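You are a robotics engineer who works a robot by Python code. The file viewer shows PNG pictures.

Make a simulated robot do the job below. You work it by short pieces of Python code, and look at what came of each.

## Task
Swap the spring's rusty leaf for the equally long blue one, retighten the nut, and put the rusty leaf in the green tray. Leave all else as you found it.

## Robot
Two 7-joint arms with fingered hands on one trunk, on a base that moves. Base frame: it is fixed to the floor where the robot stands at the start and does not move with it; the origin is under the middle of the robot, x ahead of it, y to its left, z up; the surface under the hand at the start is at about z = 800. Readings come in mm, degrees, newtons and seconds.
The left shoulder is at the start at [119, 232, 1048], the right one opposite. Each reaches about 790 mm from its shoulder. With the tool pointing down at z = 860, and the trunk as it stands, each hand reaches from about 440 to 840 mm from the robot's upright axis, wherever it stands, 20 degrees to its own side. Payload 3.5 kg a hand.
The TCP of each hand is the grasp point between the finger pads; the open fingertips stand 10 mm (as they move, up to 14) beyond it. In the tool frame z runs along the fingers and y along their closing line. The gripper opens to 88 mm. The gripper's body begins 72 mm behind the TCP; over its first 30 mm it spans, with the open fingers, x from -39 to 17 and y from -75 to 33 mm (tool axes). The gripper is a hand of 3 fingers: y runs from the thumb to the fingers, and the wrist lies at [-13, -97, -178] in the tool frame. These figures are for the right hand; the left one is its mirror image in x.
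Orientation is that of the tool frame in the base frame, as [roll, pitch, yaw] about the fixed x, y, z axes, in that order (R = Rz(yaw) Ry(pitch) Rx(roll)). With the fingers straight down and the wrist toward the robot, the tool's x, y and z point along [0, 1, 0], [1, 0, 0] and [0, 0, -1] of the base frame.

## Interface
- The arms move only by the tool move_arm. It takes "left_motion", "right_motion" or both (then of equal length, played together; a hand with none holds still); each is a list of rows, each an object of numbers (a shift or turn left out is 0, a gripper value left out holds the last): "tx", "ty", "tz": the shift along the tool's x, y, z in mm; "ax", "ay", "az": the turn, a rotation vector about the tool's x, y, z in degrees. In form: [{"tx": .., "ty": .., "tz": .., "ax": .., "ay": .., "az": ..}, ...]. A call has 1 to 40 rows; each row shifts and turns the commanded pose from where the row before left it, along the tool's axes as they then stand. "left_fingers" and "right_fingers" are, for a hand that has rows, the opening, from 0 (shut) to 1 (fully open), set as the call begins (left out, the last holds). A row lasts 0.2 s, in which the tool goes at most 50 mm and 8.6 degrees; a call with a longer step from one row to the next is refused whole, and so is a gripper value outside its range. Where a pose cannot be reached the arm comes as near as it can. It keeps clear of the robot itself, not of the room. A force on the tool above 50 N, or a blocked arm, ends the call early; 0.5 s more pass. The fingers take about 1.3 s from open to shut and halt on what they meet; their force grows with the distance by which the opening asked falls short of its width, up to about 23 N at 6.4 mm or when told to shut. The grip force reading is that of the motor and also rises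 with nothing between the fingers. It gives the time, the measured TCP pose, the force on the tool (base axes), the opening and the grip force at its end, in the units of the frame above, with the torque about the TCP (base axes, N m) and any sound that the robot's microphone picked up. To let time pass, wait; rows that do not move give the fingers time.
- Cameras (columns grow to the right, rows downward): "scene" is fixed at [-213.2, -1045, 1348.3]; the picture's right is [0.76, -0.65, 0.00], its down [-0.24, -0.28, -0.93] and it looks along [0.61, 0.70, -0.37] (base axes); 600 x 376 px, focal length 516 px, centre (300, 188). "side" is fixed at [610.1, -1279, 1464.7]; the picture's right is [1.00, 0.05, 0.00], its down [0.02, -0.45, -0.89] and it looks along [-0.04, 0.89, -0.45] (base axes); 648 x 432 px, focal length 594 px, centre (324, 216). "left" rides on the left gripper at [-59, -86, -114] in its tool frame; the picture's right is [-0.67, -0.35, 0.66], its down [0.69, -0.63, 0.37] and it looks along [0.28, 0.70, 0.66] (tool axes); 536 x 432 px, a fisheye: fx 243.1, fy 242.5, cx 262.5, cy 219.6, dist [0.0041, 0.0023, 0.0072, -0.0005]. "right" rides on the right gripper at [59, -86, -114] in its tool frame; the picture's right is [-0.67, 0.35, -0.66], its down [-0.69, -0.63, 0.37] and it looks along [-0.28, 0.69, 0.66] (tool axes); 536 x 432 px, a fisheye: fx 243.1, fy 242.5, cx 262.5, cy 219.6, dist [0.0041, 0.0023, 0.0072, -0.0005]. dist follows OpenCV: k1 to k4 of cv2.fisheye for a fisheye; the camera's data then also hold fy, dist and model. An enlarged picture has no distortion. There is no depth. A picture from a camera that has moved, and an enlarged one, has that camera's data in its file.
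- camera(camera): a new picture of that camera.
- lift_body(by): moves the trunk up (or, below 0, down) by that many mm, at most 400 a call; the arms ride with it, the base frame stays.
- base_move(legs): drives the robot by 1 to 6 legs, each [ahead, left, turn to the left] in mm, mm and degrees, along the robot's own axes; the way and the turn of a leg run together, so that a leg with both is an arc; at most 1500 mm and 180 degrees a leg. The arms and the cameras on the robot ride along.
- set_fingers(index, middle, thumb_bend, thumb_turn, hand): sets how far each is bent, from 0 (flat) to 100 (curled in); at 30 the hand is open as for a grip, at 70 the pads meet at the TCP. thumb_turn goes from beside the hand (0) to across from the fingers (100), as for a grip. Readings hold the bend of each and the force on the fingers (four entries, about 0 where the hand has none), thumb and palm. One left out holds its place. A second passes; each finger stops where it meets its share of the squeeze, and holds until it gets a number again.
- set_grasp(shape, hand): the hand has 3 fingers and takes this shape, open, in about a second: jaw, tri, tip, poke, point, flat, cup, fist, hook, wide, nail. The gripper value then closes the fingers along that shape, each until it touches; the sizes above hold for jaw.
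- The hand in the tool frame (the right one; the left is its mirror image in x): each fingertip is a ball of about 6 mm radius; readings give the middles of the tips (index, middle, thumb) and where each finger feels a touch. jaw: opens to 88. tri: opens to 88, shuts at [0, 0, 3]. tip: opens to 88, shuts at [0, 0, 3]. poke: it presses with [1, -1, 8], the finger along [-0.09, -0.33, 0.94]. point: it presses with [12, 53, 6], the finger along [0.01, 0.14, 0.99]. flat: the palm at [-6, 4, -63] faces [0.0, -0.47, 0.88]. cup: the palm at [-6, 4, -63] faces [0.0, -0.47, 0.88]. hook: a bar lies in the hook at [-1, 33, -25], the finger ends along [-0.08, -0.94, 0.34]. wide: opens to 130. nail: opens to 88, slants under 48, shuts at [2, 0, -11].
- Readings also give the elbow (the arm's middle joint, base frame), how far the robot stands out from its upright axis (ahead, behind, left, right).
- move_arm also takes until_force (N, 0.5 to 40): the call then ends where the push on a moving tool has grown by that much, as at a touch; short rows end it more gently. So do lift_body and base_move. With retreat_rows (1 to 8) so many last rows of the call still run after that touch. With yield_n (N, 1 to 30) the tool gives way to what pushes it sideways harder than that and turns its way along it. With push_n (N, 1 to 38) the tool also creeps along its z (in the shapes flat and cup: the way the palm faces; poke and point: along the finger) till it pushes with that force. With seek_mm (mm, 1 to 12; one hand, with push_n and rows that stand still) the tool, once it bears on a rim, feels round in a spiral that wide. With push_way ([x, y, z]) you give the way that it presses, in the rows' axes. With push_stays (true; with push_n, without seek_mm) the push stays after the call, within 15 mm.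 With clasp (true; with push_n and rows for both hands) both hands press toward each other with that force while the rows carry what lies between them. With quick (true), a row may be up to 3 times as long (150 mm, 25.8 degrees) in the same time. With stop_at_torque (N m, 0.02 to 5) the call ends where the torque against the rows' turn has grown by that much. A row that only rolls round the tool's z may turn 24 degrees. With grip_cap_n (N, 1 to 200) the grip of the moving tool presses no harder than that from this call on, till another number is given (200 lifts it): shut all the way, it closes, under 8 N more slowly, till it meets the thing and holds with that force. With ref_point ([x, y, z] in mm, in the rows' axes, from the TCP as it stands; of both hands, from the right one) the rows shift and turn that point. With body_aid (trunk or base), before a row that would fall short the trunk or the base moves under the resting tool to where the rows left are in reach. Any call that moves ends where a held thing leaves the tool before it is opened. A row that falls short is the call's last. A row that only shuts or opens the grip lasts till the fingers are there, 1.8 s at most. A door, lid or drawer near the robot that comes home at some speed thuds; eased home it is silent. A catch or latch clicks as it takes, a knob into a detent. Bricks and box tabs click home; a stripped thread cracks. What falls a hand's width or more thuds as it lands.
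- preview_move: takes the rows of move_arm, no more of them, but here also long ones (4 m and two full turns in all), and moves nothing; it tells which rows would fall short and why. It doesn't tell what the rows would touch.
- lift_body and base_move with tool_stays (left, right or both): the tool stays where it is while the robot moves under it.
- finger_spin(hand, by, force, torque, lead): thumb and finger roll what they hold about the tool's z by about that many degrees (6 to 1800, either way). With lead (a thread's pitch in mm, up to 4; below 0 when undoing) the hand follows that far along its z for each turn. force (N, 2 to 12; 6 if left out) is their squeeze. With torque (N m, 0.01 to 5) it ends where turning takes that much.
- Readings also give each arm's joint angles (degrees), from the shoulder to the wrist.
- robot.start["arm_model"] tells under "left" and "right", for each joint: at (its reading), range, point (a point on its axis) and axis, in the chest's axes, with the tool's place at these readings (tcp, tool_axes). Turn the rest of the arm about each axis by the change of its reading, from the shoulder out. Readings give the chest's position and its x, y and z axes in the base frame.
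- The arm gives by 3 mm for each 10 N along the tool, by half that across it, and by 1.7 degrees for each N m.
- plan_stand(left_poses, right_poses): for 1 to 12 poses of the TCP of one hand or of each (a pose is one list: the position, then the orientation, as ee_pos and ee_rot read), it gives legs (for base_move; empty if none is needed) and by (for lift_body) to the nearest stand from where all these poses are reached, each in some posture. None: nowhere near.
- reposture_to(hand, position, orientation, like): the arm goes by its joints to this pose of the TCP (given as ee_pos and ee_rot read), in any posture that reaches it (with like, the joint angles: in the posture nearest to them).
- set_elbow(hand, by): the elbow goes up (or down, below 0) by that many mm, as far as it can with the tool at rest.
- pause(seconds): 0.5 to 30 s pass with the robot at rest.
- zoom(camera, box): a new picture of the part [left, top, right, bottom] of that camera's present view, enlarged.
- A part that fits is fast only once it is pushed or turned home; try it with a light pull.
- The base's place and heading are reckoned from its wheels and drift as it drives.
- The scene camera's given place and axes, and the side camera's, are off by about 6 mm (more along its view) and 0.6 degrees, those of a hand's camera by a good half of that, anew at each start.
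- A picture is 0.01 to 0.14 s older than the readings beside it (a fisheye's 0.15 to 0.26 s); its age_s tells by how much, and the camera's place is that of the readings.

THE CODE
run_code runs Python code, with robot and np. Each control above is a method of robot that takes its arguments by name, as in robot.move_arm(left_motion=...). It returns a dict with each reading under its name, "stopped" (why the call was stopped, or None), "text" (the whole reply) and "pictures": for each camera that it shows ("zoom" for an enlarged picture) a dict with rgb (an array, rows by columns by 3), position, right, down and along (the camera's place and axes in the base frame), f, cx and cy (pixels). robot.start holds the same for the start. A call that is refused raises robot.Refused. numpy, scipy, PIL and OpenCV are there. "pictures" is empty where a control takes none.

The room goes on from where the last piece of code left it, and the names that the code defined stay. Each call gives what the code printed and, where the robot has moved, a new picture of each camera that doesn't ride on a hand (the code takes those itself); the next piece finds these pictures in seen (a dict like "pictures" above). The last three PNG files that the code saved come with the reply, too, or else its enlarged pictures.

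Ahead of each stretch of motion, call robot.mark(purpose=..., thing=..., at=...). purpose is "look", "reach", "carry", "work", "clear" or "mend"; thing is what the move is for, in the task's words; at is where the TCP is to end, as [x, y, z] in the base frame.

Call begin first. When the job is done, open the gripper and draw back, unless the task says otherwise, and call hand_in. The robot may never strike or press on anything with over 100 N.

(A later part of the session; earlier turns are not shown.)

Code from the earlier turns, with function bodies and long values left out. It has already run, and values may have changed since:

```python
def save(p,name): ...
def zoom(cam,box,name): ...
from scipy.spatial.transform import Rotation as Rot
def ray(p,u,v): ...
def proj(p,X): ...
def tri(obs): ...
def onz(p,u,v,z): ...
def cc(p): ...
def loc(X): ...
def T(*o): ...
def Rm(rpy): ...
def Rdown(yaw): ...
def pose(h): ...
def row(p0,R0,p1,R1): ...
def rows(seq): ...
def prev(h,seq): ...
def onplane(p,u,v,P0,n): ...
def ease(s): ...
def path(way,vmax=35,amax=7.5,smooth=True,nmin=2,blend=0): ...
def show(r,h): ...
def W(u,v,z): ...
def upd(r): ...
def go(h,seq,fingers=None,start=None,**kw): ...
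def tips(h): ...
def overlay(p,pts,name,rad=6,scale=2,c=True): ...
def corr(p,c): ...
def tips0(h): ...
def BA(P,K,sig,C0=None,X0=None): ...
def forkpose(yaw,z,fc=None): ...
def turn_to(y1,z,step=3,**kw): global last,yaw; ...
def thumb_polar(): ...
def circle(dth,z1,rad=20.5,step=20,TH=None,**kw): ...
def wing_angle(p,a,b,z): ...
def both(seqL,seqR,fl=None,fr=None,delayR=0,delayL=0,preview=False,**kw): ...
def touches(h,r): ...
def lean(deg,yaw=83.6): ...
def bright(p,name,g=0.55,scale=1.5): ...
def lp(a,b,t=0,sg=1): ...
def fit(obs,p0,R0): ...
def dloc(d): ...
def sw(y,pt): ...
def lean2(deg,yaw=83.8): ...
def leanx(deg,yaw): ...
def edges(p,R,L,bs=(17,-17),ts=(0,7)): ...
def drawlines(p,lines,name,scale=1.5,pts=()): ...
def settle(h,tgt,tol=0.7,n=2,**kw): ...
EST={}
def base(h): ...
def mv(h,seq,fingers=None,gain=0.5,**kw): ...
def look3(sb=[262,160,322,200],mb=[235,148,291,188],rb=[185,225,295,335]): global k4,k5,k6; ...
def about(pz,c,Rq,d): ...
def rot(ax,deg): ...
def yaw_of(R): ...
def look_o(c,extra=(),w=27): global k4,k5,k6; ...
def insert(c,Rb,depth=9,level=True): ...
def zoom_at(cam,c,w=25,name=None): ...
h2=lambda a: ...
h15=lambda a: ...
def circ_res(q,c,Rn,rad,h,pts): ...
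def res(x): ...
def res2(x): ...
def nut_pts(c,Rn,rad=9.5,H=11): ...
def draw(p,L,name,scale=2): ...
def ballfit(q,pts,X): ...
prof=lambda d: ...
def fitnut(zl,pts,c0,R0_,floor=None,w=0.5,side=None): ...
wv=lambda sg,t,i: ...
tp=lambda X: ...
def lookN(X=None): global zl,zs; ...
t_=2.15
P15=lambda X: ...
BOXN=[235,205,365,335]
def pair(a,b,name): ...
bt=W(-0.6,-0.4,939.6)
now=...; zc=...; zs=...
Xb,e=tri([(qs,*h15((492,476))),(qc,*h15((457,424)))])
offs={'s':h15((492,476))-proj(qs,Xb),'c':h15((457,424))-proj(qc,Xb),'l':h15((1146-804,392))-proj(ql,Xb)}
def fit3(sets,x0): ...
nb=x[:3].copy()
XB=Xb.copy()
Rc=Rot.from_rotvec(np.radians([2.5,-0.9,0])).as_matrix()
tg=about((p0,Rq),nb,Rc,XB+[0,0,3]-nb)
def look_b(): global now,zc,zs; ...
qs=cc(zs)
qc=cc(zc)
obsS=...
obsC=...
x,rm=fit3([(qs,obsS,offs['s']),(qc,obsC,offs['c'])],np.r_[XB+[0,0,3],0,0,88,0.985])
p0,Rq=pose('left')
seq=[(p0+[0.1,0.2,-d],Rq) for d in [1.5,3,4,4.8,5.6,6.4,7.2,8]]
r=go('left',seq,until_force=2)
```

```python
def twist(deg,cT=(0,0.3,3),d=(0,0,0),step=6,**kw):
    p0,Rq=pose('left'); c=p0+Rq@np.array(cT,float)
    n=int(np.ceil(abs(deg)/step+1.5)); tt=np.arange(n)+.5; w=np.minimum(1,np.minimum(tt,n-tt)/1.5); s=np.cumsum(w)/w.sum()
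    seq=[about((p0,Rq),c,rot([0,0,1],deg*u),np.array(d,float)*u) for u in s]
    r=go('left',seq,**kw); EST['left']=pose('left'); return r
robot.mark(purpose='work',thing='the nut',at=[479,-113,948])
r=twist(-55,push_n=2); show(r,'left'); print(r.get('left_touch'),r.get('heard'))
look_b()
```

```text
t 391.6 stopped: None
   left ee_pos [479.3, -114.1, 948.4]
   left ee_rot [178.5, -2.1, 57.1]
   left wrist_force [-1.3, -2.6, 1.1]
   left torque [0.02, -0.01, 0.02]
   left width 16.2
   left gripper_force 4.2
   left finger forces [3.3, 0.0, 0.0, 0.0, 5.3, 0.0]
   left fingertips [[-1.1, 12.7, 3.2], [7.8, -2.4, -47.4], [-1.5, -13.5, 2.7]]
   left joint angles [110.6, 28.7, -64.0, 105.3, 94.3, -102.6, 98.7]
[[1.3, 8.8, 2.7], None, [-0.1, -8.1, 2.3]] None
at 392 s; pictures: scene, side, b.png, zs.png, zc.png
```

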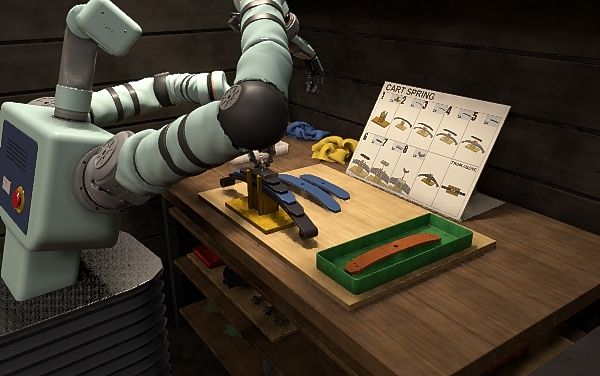

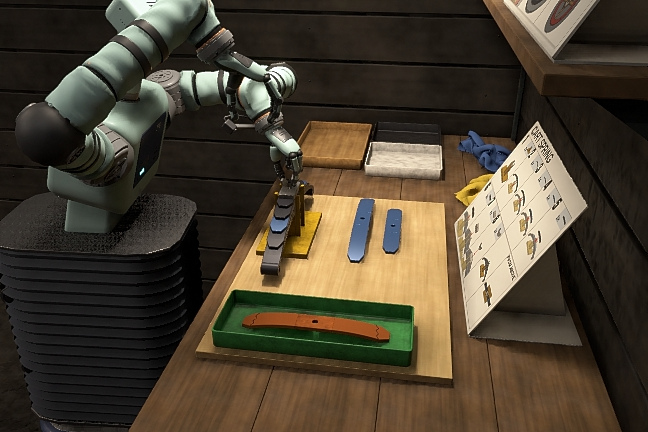

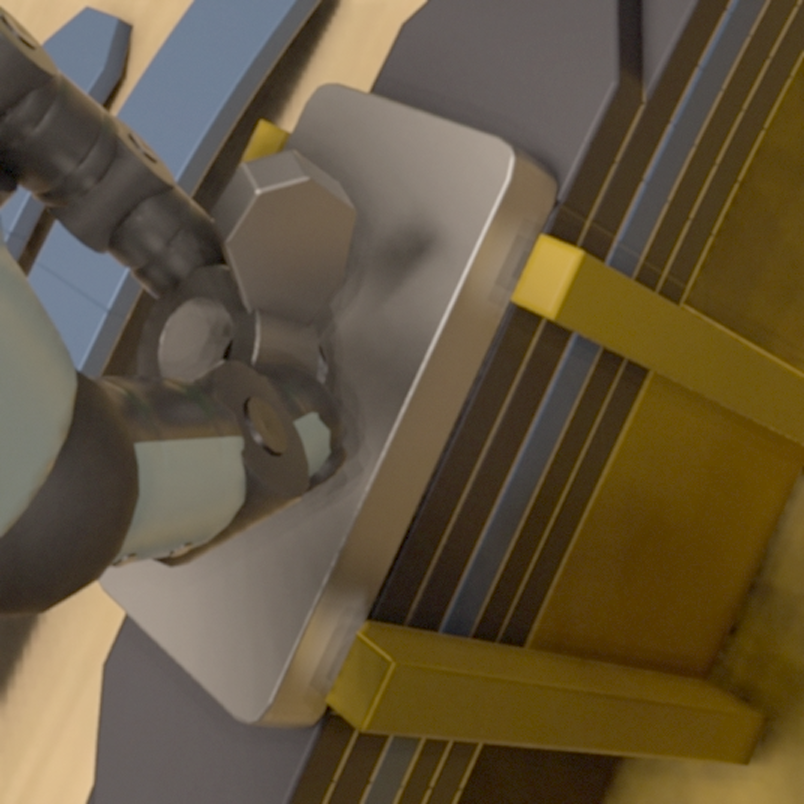

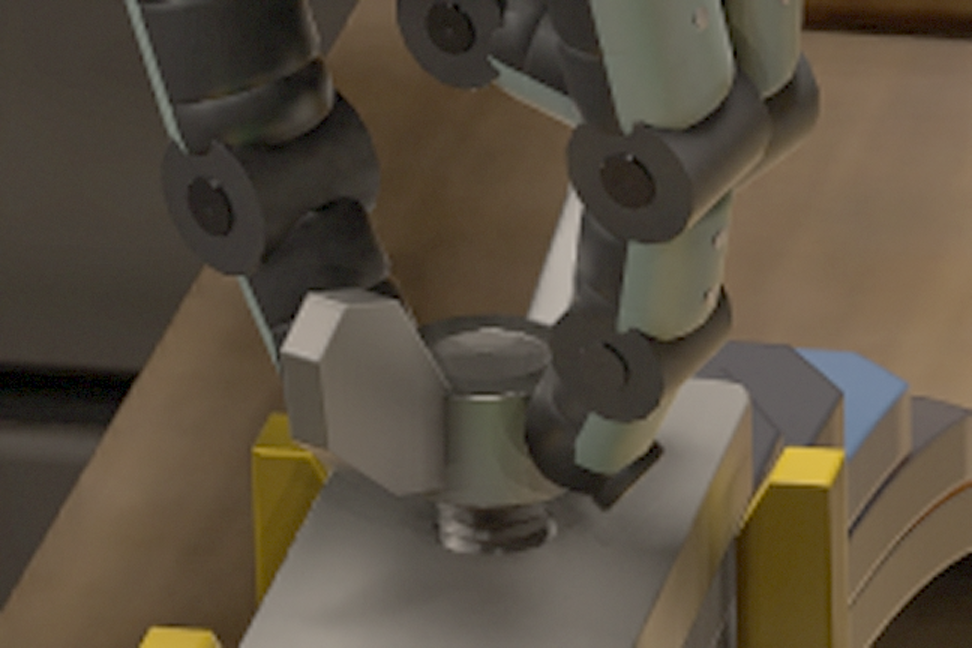

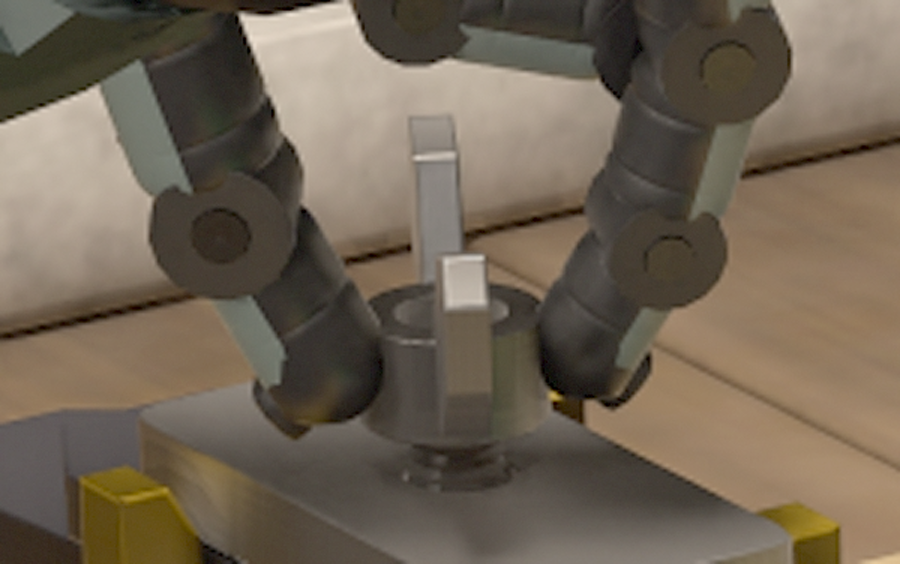

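```python
r=twist(-55,d=(-0.6,-1.1,0),push_n=2); show(r,'left'); print(r.get('left_touch'),r.get('heard'))
look_b()
```

```text
t 394.1 stopped: None
   left ee_pos [478.3, -113.4, 947.9]
   left ee_rot [178.6, -2.2, 2.4]
   left wrist_force [-6.7, 1.1, 0.0]
   left torque [-0.01, -0.02, 0.05]
   left width 15.1
   left gripper_force 4.0
   left finger forces [3.0, 0.1, 0.1, 0.0, 8.0, 0.0]
   left fingertips [[-1.3, 11.6, 2.9], [7.8, -2.4, -47.4], [-1.9, -13.5, 2.2]]
   left joint angles [97.0, 27.3, -48.4, 94.6, 111.0, -89.7, 22.5]
[[0.2, 7.4, 2.1], None, [-0.2, -9.3, 2.4]] None
at 394 s; pictures: scene, side, b.png, zs.png, zc.png
```

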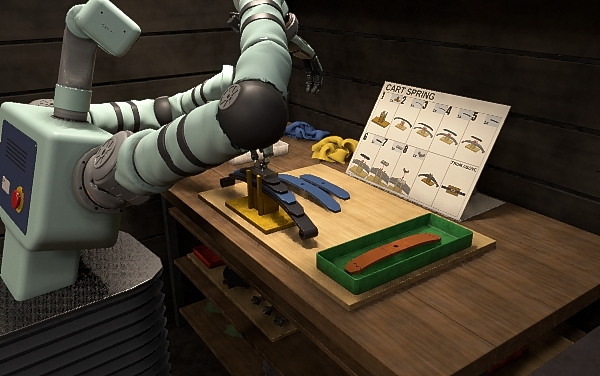

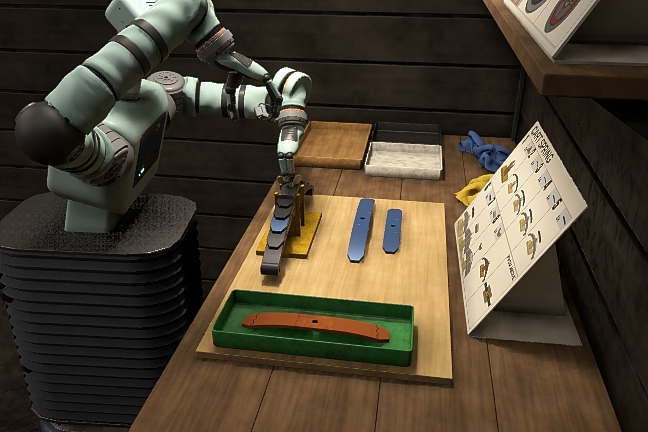

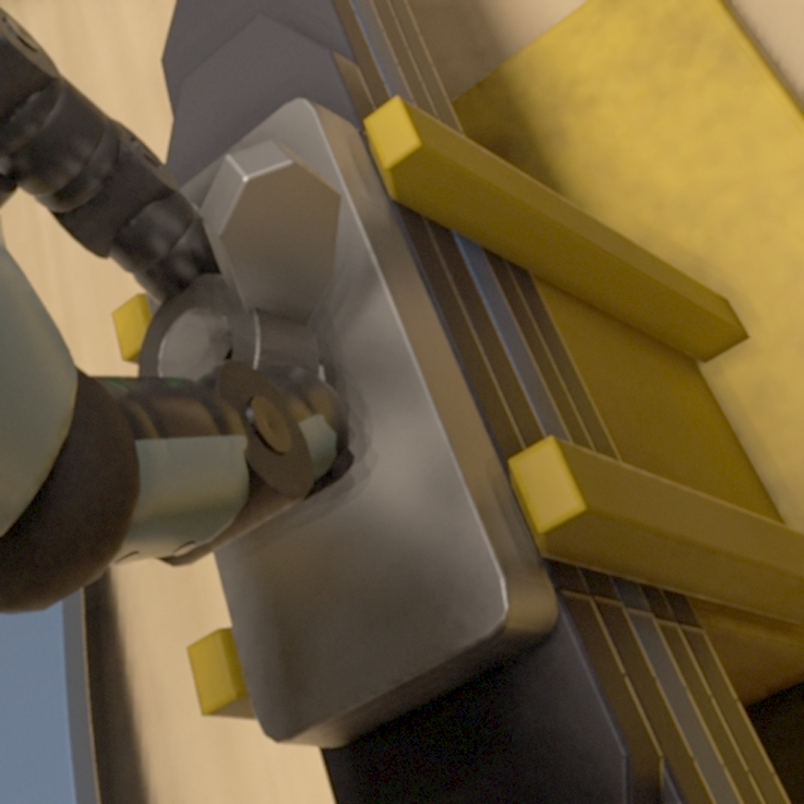

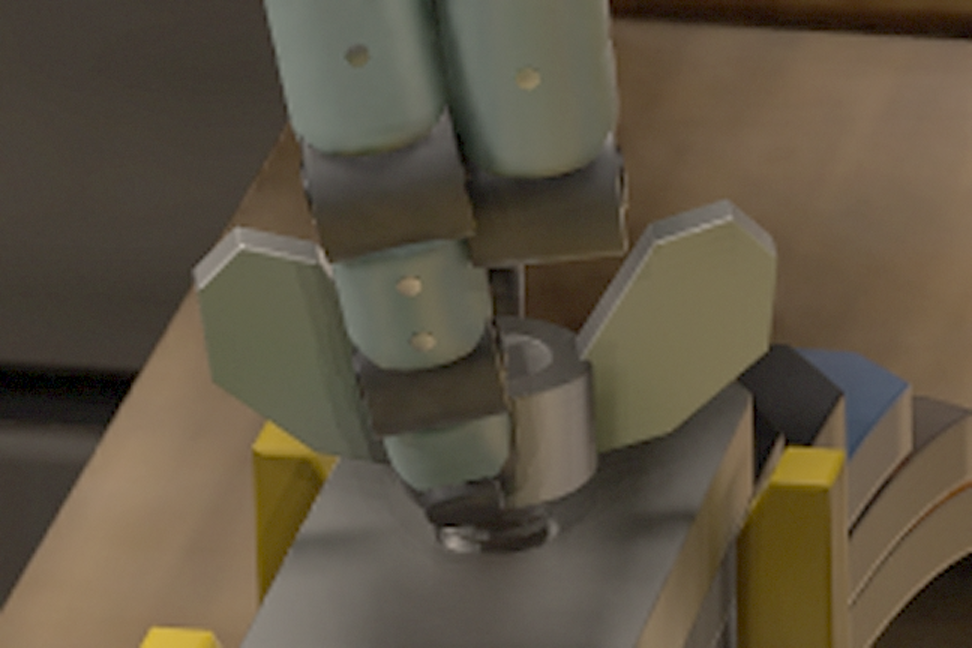

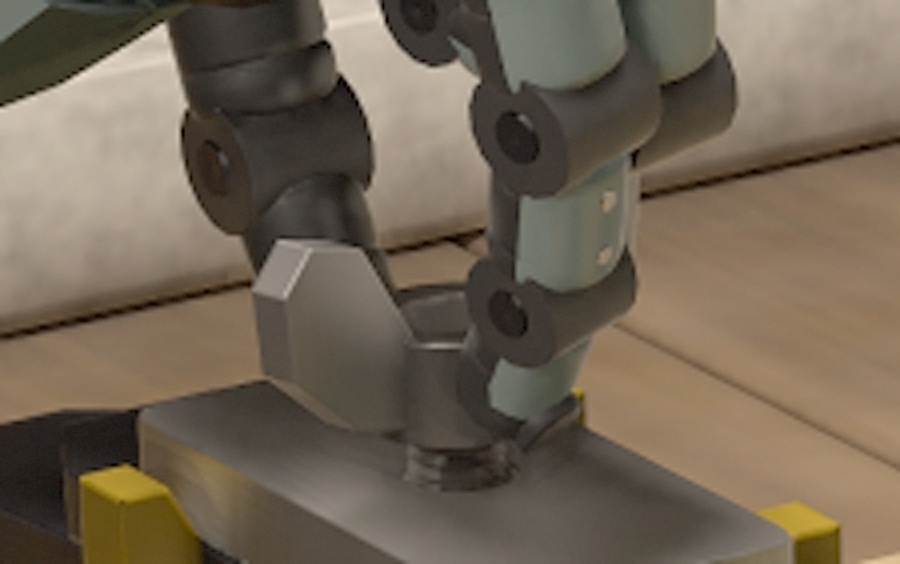

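```python
p0,Rq=pose('left')
seq=[(p0,Rq),(p0,Rq),(p0+[0,0,1.5],Rq),(p0+[0,0,4],Rq),(p0+[0,0,5.5],Rq)]
r=go('left',seq,fingers=0.75,grip_cap_n=200); show(r,'left'); print(r.get('left_touch'),r.get('heard'),tips('left'))
look_b()
zs=zoom_at('side',bt+[0,0,12],w=32,name='zs.png'); overlay(zs,[tips('left')[0],tips('left')[2]],'zs.png',scale=1.5)
zc=zoom_at('scene',bt+[0,0,12],w=28,name='zc.png'); overlay(zc,[tips('left')[0],tips('left')[2]],'zc.png',scale=1.5)
```

```text
t 397.0 stopped: None
   left ee_pos [478.5, -113.6, 951.7]
   left ee_rot [178.6, -2.2, 2.4]
   left wrist_force [-0.1, 0.2, 0.8]
   left torque [-0.01, -0.02, -0.02]
   left width 66.7
   left gripper_force 0.1
   left finger forces [0.0, 0.0, 0.1, 0.0, 0.1, 0.0]
   left fingertips [[0.2, 39.1, 2.3], [7.0, -2.8, -40.0], [0.6, -39.5, 3.6]]
   left joint angles [97.6, 27.3, -48.3, 94.3, 111.4, -90.0, 22.6]
None None [array([ 480.39, -152.7 ,  950.36]), array([ 483.8 , -109.6 ,  991.86]), array([477.62, -74.2 , 947.16])]
at 397 s; pictures: scene, side, b.png, zs.png, zc.png
```

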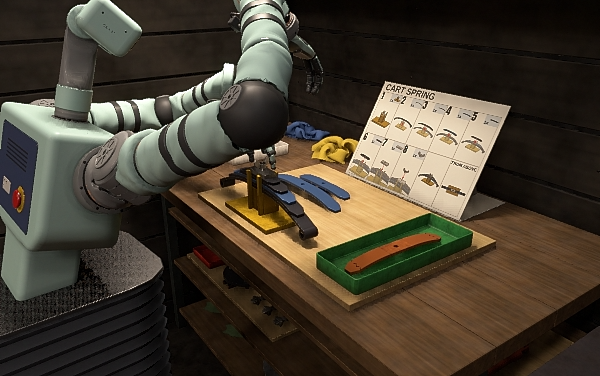

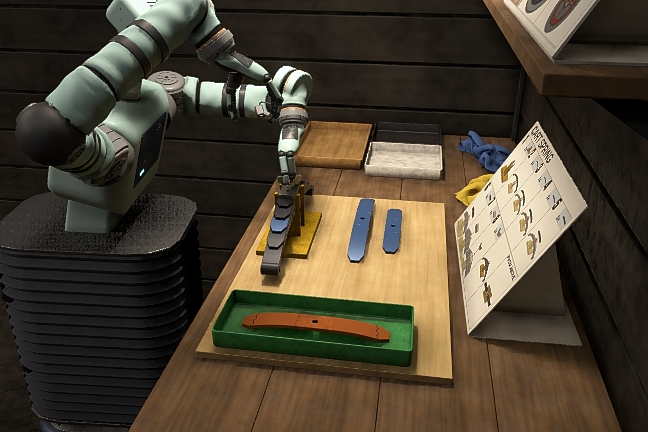

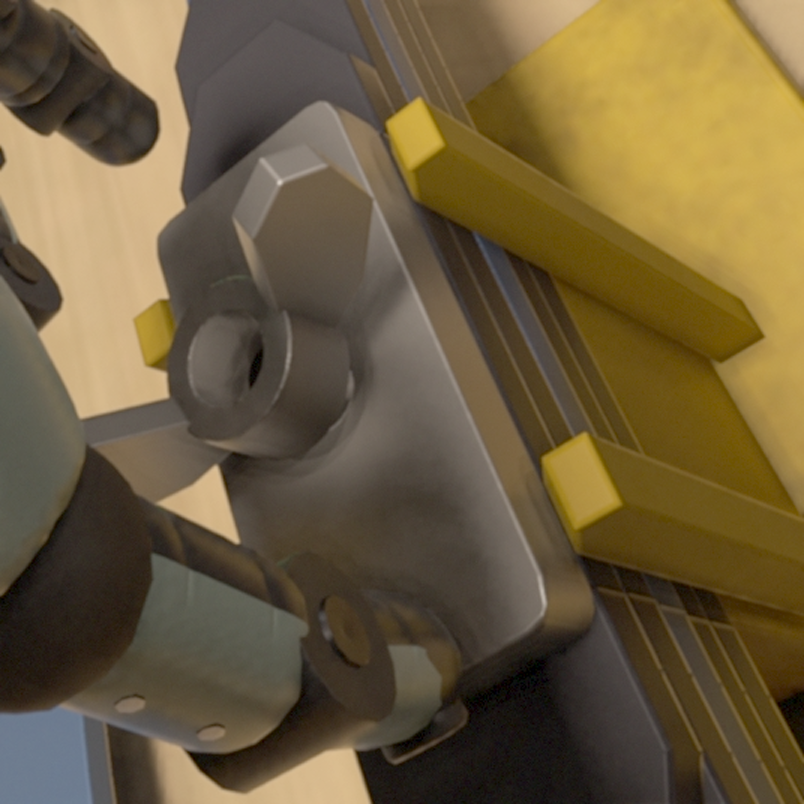

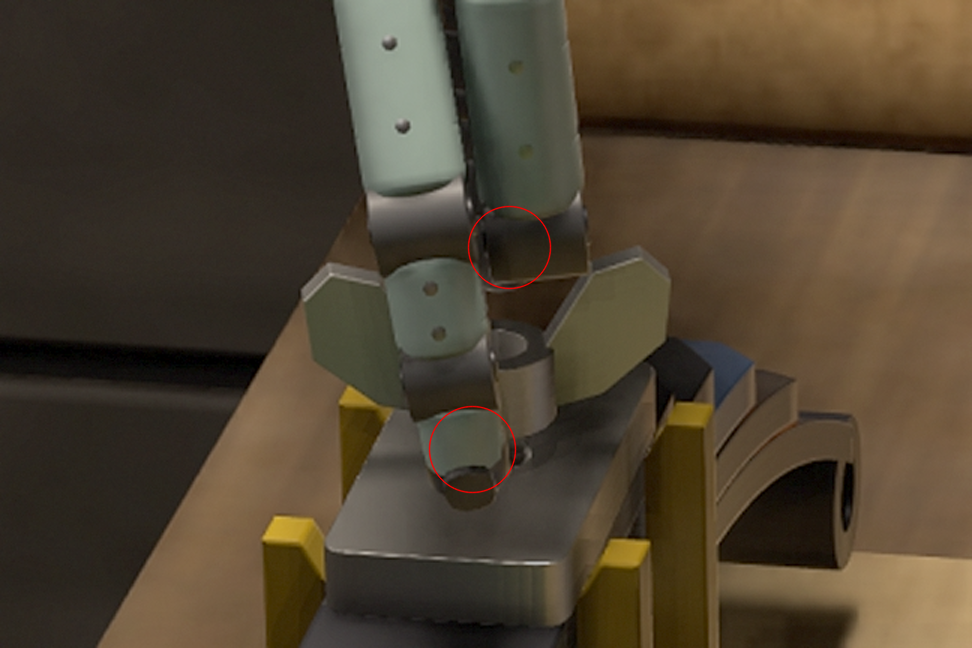

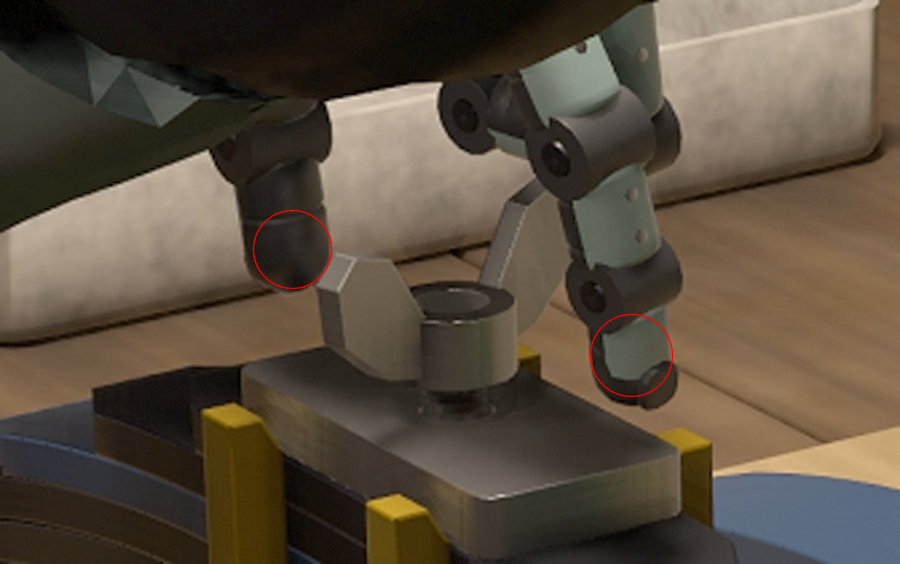

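```python
CEN=XB+[0.9,0,0]; THc=np.array([0.6,-39.5,3.6]); Rq=pose('left')[1]
def tpose(r_,a,z): return (np.array([CEN[0]+r_*np.cos(np.radians(a)),CEN[1]+r_*np.sin(np.radians(a)),z])-Rq@THc,Rq)
zt=lambda a:951.8+1.5*(a-30)/360
lead=[(34,90,948.6),(26,80,951),(21.5,62,951.8)]
angs=list(np.arange(41,-675,-21.5))+[-683,-690]
seq=[tpose(*l) for l in lead]+[tpose(20.5,a,zt(a)) for a in angs]; print(len(seq),angs[-4:])
robot.mark(purpose='work',thing='the nut',at=list(seq[-1][0].round(1)))
r=go('left',seq); lastP=seq[-1]; aT=angs[-1]; show(r,'left'); print(r.get('left_touch'),r.get('heard'),thumb_polar())
def look_c():
    global now,zs,zc
    pl=robot.camera(camera='left')['pictures']['left']; pl['cam']='left'; uv=proj(cc(pl),XB)
    now=zoom('left',[uv[0]-65,uv[1]-65,uv[0]+65,uv[1]+65],'b.png'); now['cam']='left'; bright(now,'b.png')
    zs=zoom_at('side',bt+[0,0,5],w=20,name='zs.png'); zc=zoom_at('scene',bt+[0,0,5],w=18,name='zc.png')
look_c()
```

```text
39 [np.float64(-647.0), np.float64(-668.5), -683, -690]
t 405.3 stopped: None
   left ee_pos [498.8, -141.4, 953.6]
   left ee_rot [178.6, -2.2, 2.5]
   left wrist_force [0.2, 1.8, -1.1]
   left torque [-0.03, 0.04, 0.02]
   left width 64.9
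   left gripper_force 0.1
   left finger forces [0.0, 0.0, 0.1, 0.0, 2.2, 0.1]
   left fingertips [[0.2, 39.1, 2.3], [7.0, -2.8, -40.0], [-1.6, -39.7, 1.8]]
   left joint angles [100.9, 22.6, -49.5, 84.8, 111.2, -88.4, 18.1]
[None, None, [-0.1, -37.9, 2.0]] None (np.float64(19.554675640510375), np.float64(30.89728136172933), np.float64(950.7712006453413))
at 405 s; pictures: scene, side, b.png, zs.png, zc.png
```

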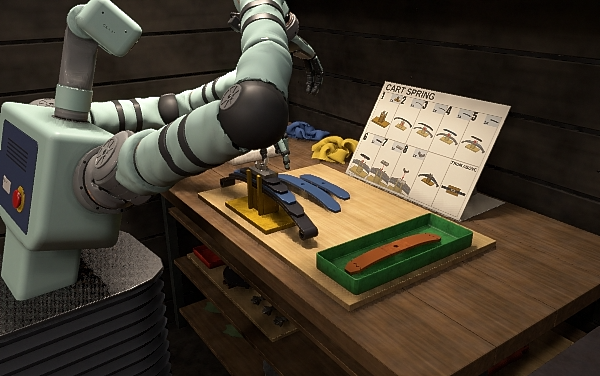

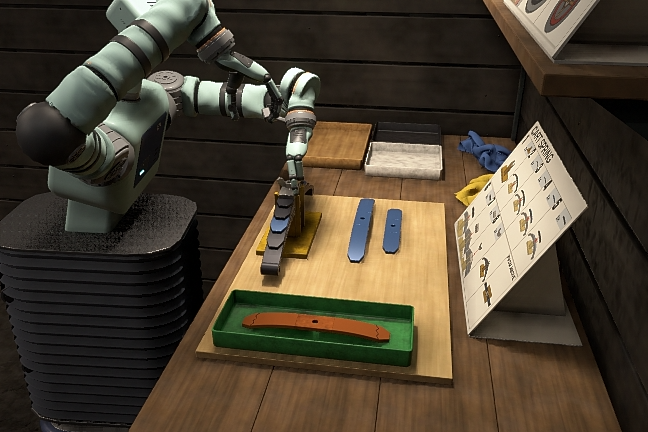

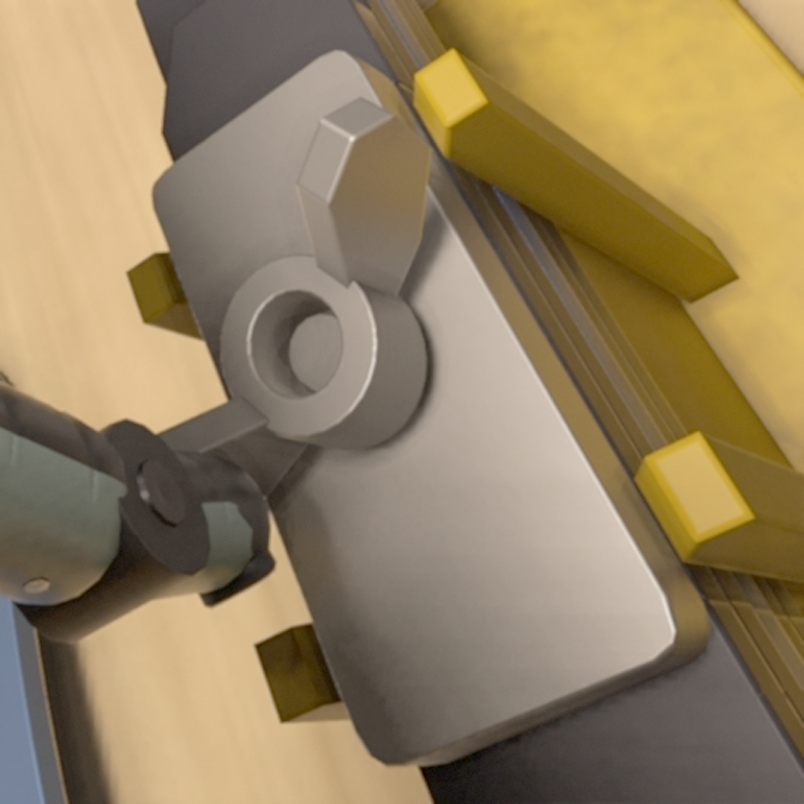

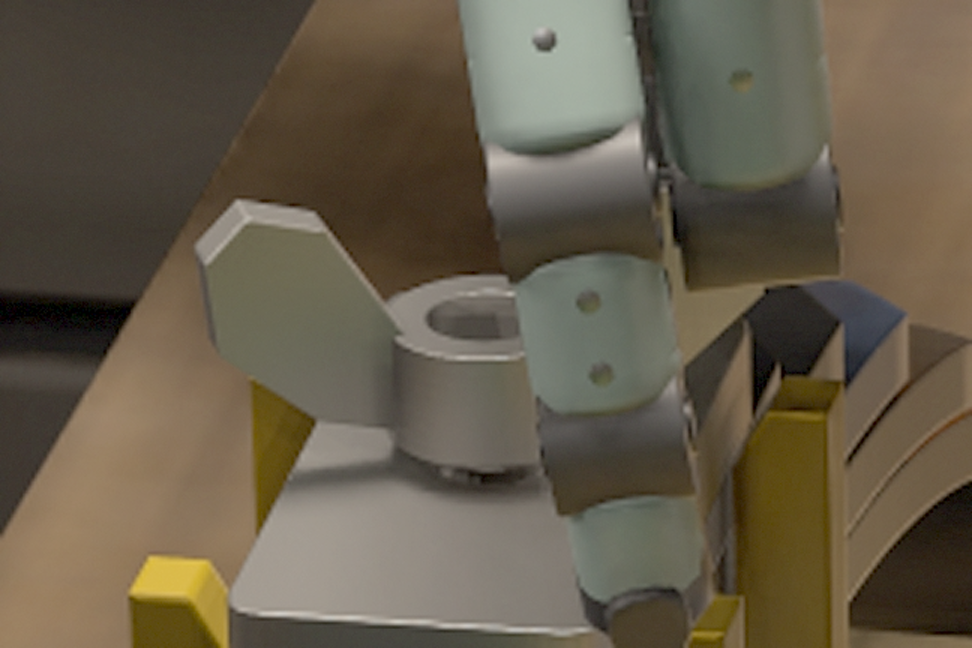

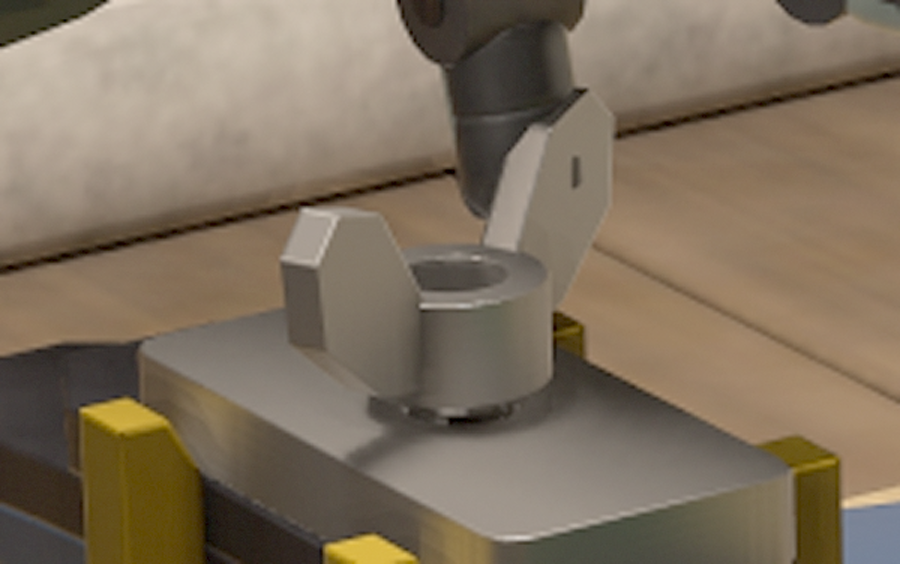

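```python
zt2=lambda a:zt(a)-min(1,(aT-a)/90)*1.0
angs=[aT-8]+list(np.arange(aT-25,aT-840,-21.5)); print(len(angs),angs[-1])
seq=[tpose(20.5,a,zt2(a)) for a in angs]
r=go('left',seq,start=lastP,until_force=5); show(r,'left'); print(r.get('left_touch'),r.get('heard'),thumb_polar())
look_c()
```

```text
39 -1510.5
t 416.7 stopped: stopped in row 36 (left hand): the force on the tool changed by as much as was asked; the commanded pose now lies on the row's line, as far along as the tool got
   left ee_pos [498.1, -139.8, 949.9]
   left ee_rot [178.7, -2.2, 2.7]
   left wrist_force [-0.7, 3.3, 0.1]
   left torque [-0.01, 0.01, 0.03]
   left width 64.8
   left gripper_force 0.1
   left finger forces [0.0, 0.1, 0.1, 0.0, 3.6, 0.0]
   left fingertips [[0.2, 39.1, 2.3], [7.0, -2.8, -40.0], [-1.6, -39.7, 1.8]]
   left joint angles [100.5, 22.8, -49.6, 85.2, 110.9, -88.4, 18.2]
[None, None, [0.1, -38.3, 1.8]] None (np.float64(19.733373625233163), np.float64(36.1275500485856), np.float64(947.1403459565195))
at 417 s; pictures: scene, side, b.png, zs.png, zc.png
```

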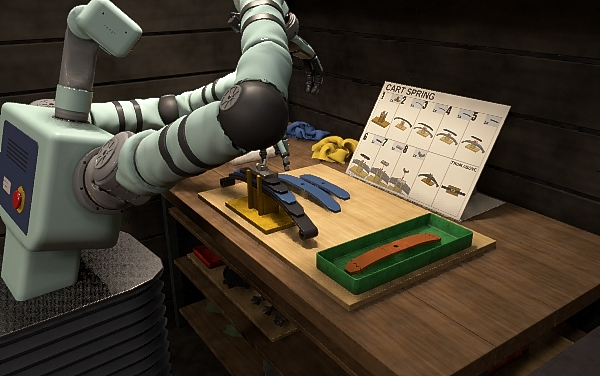

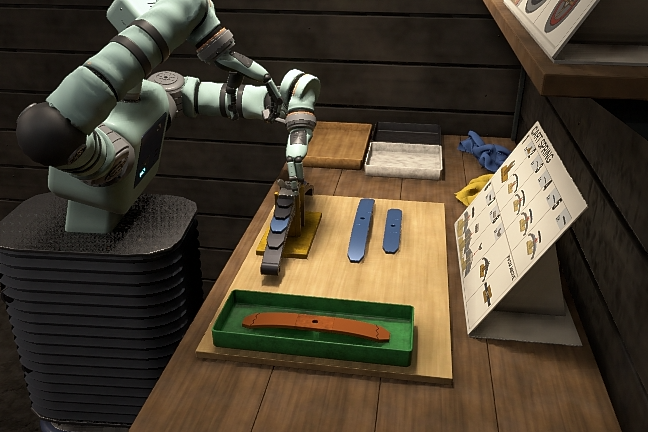

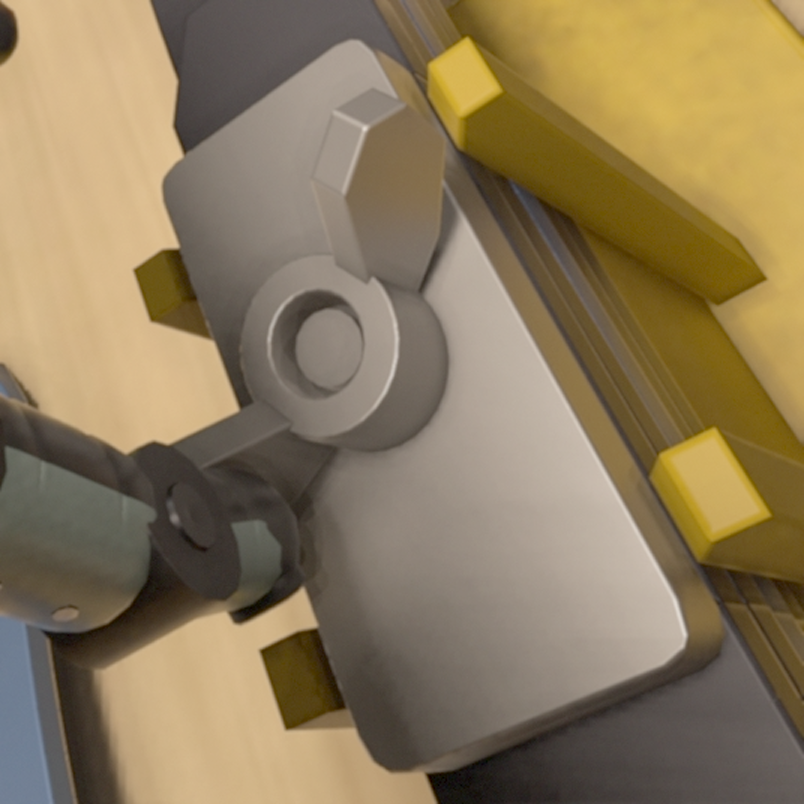

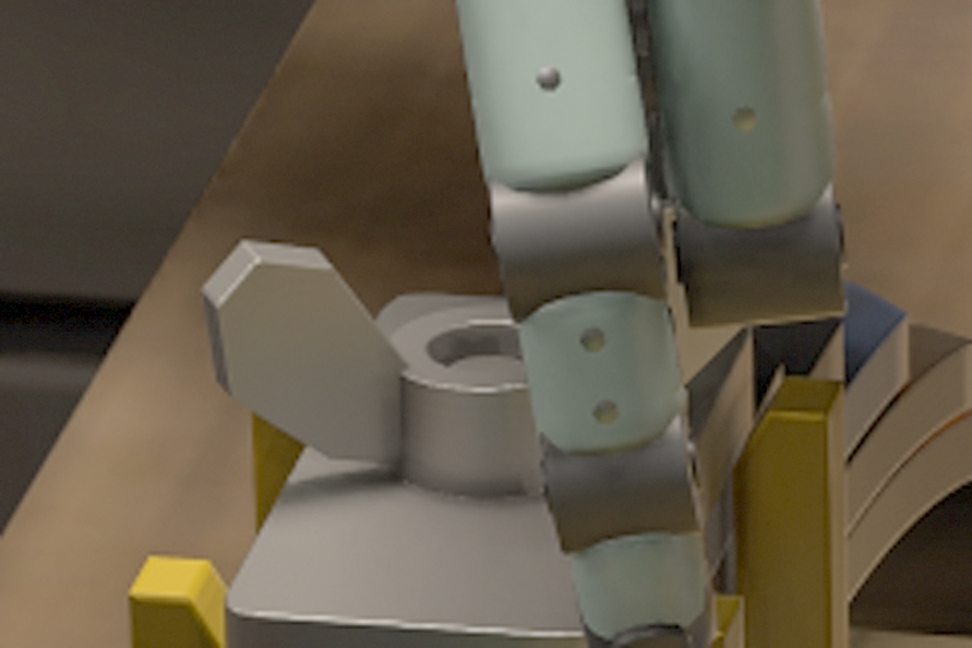

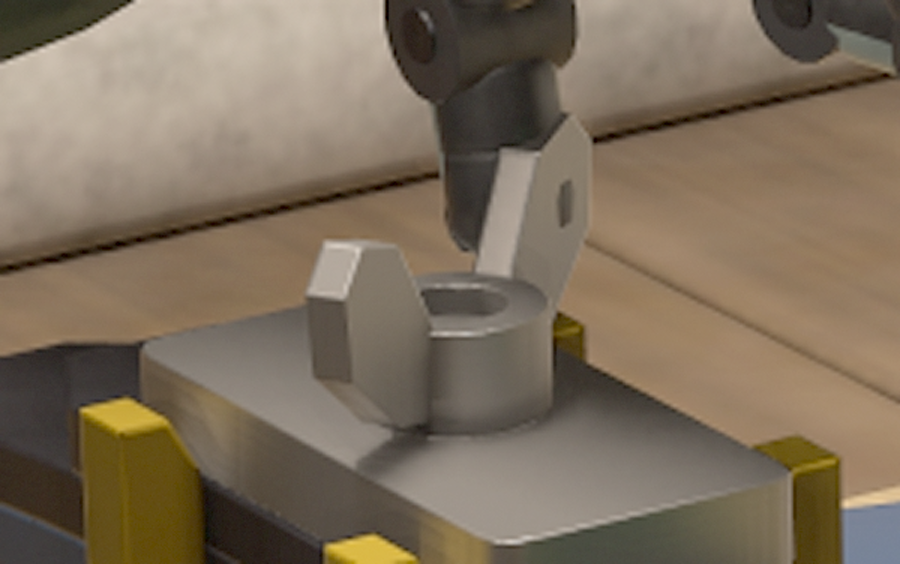

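```python
qs=cc(zs); qc=cc(zc)
obsS=[((0,0,11),(489,345)),(wv(-1,-t_,4),(320,268)),(wv(-1,-t_,3),(259,257)),(wv(-1,-t_,2),(220,305)),(wv(-1,-t_,1),(229,394)),(wv(-1,t_,3),(243,240)),(wv(-1,t_,2),(202,288))]
obsC=[((0,0,11),(458,303)),(wv(-1,-t_,3),(358,246)),(wv(-1,-t_,2),(346,298)),(wv(-1,-t_,1),(352,381)),(wv(-1,t_,3),(325,241)),(wv(-1,t_,2),(307,293)),(wv(-1,t_,1),(312,376)),(wv(1,-t_,3),(571,114)),(wv(1,-t_,2),(590,140)),(wv(1,-t_,4),(535,152))]
x,rm=fit3([(qs,obsS,offs['s']),(qc,obsC,offs['c'])],np.r_[XB+[0,0,-8],0,0,20,0.985]); print(x.round(2),rm); wa=x[5]
p0,Rq=pose('left')
c=np.array([CEN[0],CEN[1],948.5])
ys=[-28,-40,-50,-56,-60,-64,-68,-72,-76,-80,-85,-90]
print(prev('left',[(c,Rdown(y)) for y in ys])['text'][:700])
```

```text
[ 478.17 -113.18  932.36   -0.71   -0.12   24.46    0.98] 1.8189529903558745
left hand would fall short: row 8, 9, 10, 11, 12 (row 8: joint 5 at its end (1 is at the shoulder); short by 1.0 mm and 4.0 degrees; the last pose is in reach with the trunk moved by -100.0 mm; with body_aid the robot looks for a place from which the rows are in reach)
left fingertips at the last pose, as now bent (base frame): [[442.0, -113.0, 946.0], [484.0, -121.0, 989.0], [521.0, -113.0, 947.0]]
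at 417 s; pictures: scene, side
```

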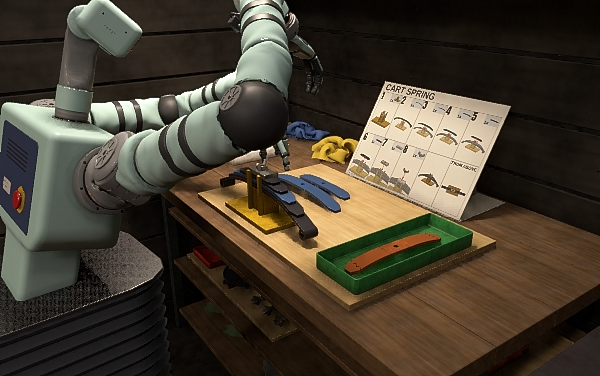

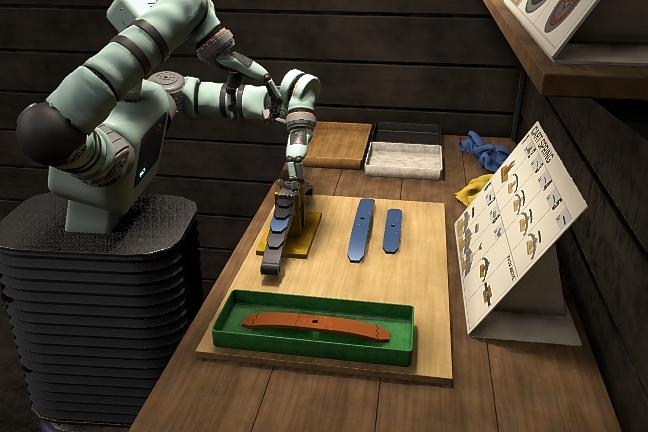

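```python
p0,Rq=pose('left')
c=np.array([CEN[0],CEN[1],947.3])
seq=path([(p0,Rq),(c,Rdown(-28))],vmax=12,amax=7)
print([ (np.round(np.hypot(*(s[0]+s[1]@THc-CEN)[:2]),1),np.round(np.degrees(np.arctan2(*(s[0]+s[1]@THc-CEN)[1::-1])))) for s in seq])
robot.mark(purpose='work',thing='the nut',at=list(c.round(1)))
r=go('left',seq); lastP=seq[-1]; show(r,'left')
look_c()
zs=zoom_at('side',bt+[0,0,8],w=32,name='zs.png'); overlay(zs,[tips('left')[0],tips('left')[2]],'zs.png',scale=1.5)
zc=zoom_at('scene',bt+[0,0,8],w=28,name='zc.png'); overlay(zc,[tips('left')[0],tips('left')[2]],'zc.png',scale=1.5)
print(tips('left'))
```

```text
[(np.float64(22.0), np.float64(36.0)), (np.float64(23.9), np.float64(41.0)), (np.float64(27.1), np.float64(48.0)), (np.float64(31.0), np.float64(53.0)), (np.float64(34.6), np.float64(57.0)), (np.float64(37.4), np.float64(59.0)), (np.float64(39.0), np.float64(61.0)), (np.float64(39.5), np.float64(61.0))]
t 418.6 stopped: None
   left ee_pos [481.6, -112.9, 948.3]
   left ee_rot [179.6, -0.4, -28.6]
   left wrist_force [-0.7, -0.2, -0.2]
   left torque [0.01, -0.01, 0.0]
   left width 66.5
   left gripper_force 0.0
   left finger forces [0.0, 0.1, 0.1, 0.0, 0.0, 0.1]
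   left fingertips [[0.2, 39.1, 2.3], [7.0, -2.8, -40.0], [0.0, -39.5, 1.8]]
   left joint angles [99.8, 20.5, -46.0, 76.1, 135.6, -105.2, -9.2]
[array([ 463.06, -147.34,  946.27]), array([ 488.97, -113.41,  988.33]), array([500.51, -78.24, 946.22])]
at 419 s; pictures: scene, side, b.png, zs.png, zc.png
```

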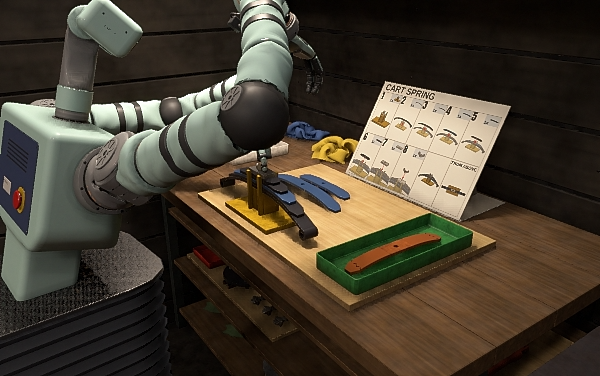

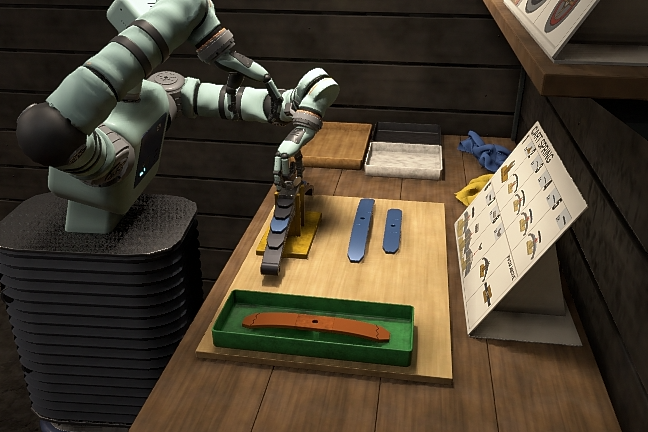

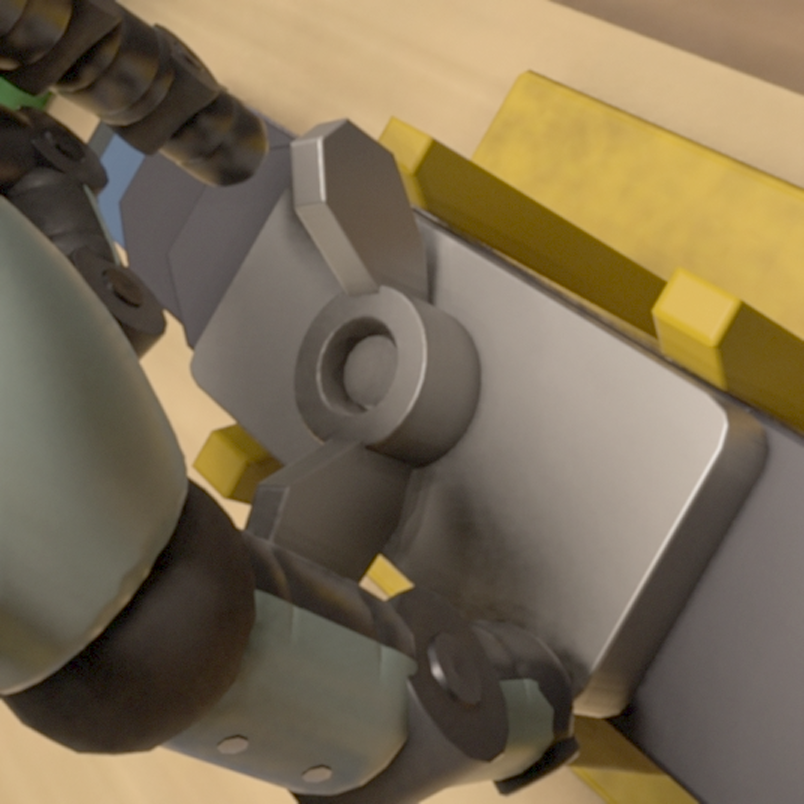

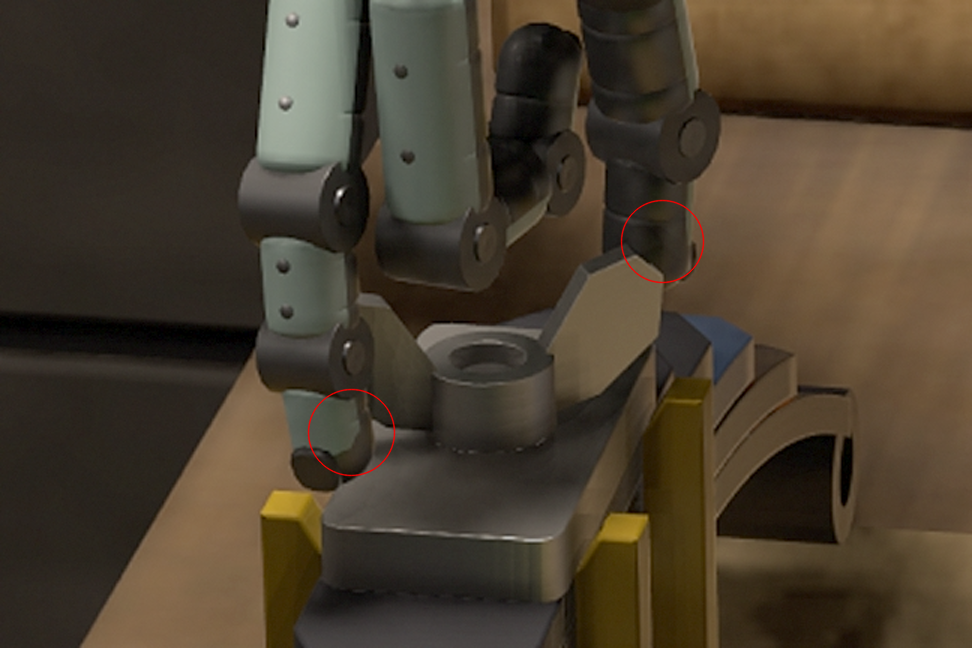

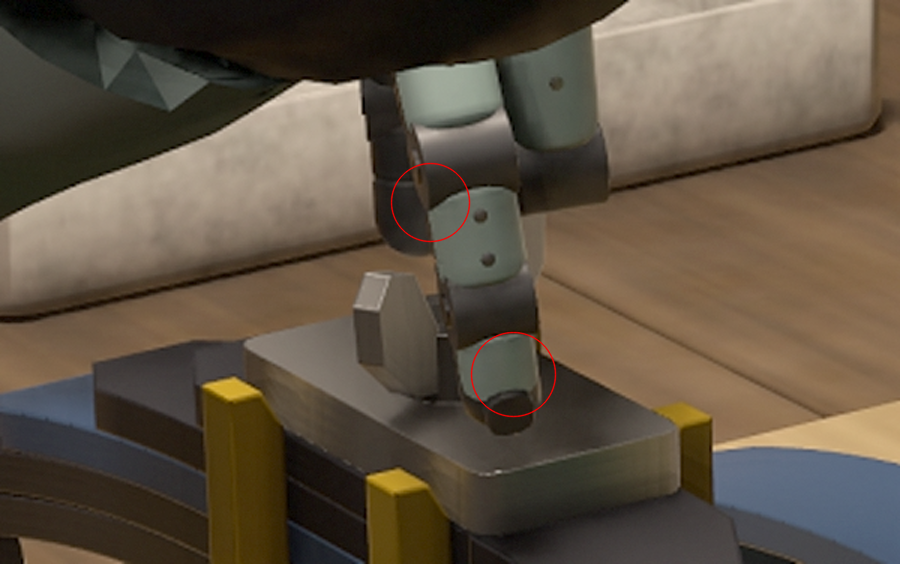

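```python
p0,Rq=pose('left')
dy=[1,3,6,9,12,15,17.5,20,22,24,26,28,30,32,34,36,37.5]
seq=[about((p0,Rq),p0,rot([0,0,1],-d),np.array([-0.6,0.4,0])*min(1,d/6)) for d in dy]
r=go('left',seq,fingers=0.33,stop_at_torque=0.3); show(r,'left'); print(r.get('left_touch'),r.get('heard'))
look_c()
```

```text
t 423.5 stopped: None
   left ee_pos [482.0, -113.0, 948.4]
   left ee_rot [179.2, -0.1, -65.5]
   left wrist_force [0.4, -1.3, 1.5]
   left torque [-0.02, 0.0, 0.23]
   left width 25.4
   left gripper_force 0.2
   left finger forces [6.2, 0.0, 0.1, 0.0, 4.3, 0.0]
   left fingertips [[0.5, 19.9, 3.7], [7.8, -2.8, -40.8], [-4.4, -17.4, 2.6]]
   left joint angles [108.7, 9.9, -49.1, 50.2, 164.2, -136.9, -31.7]
[[-3.4, 20.2, 1.2], None, [-0.2, -17.2, 1.3]] None
at 423 s; pictures: scene, side, b.png, zs.png, zc.png
```

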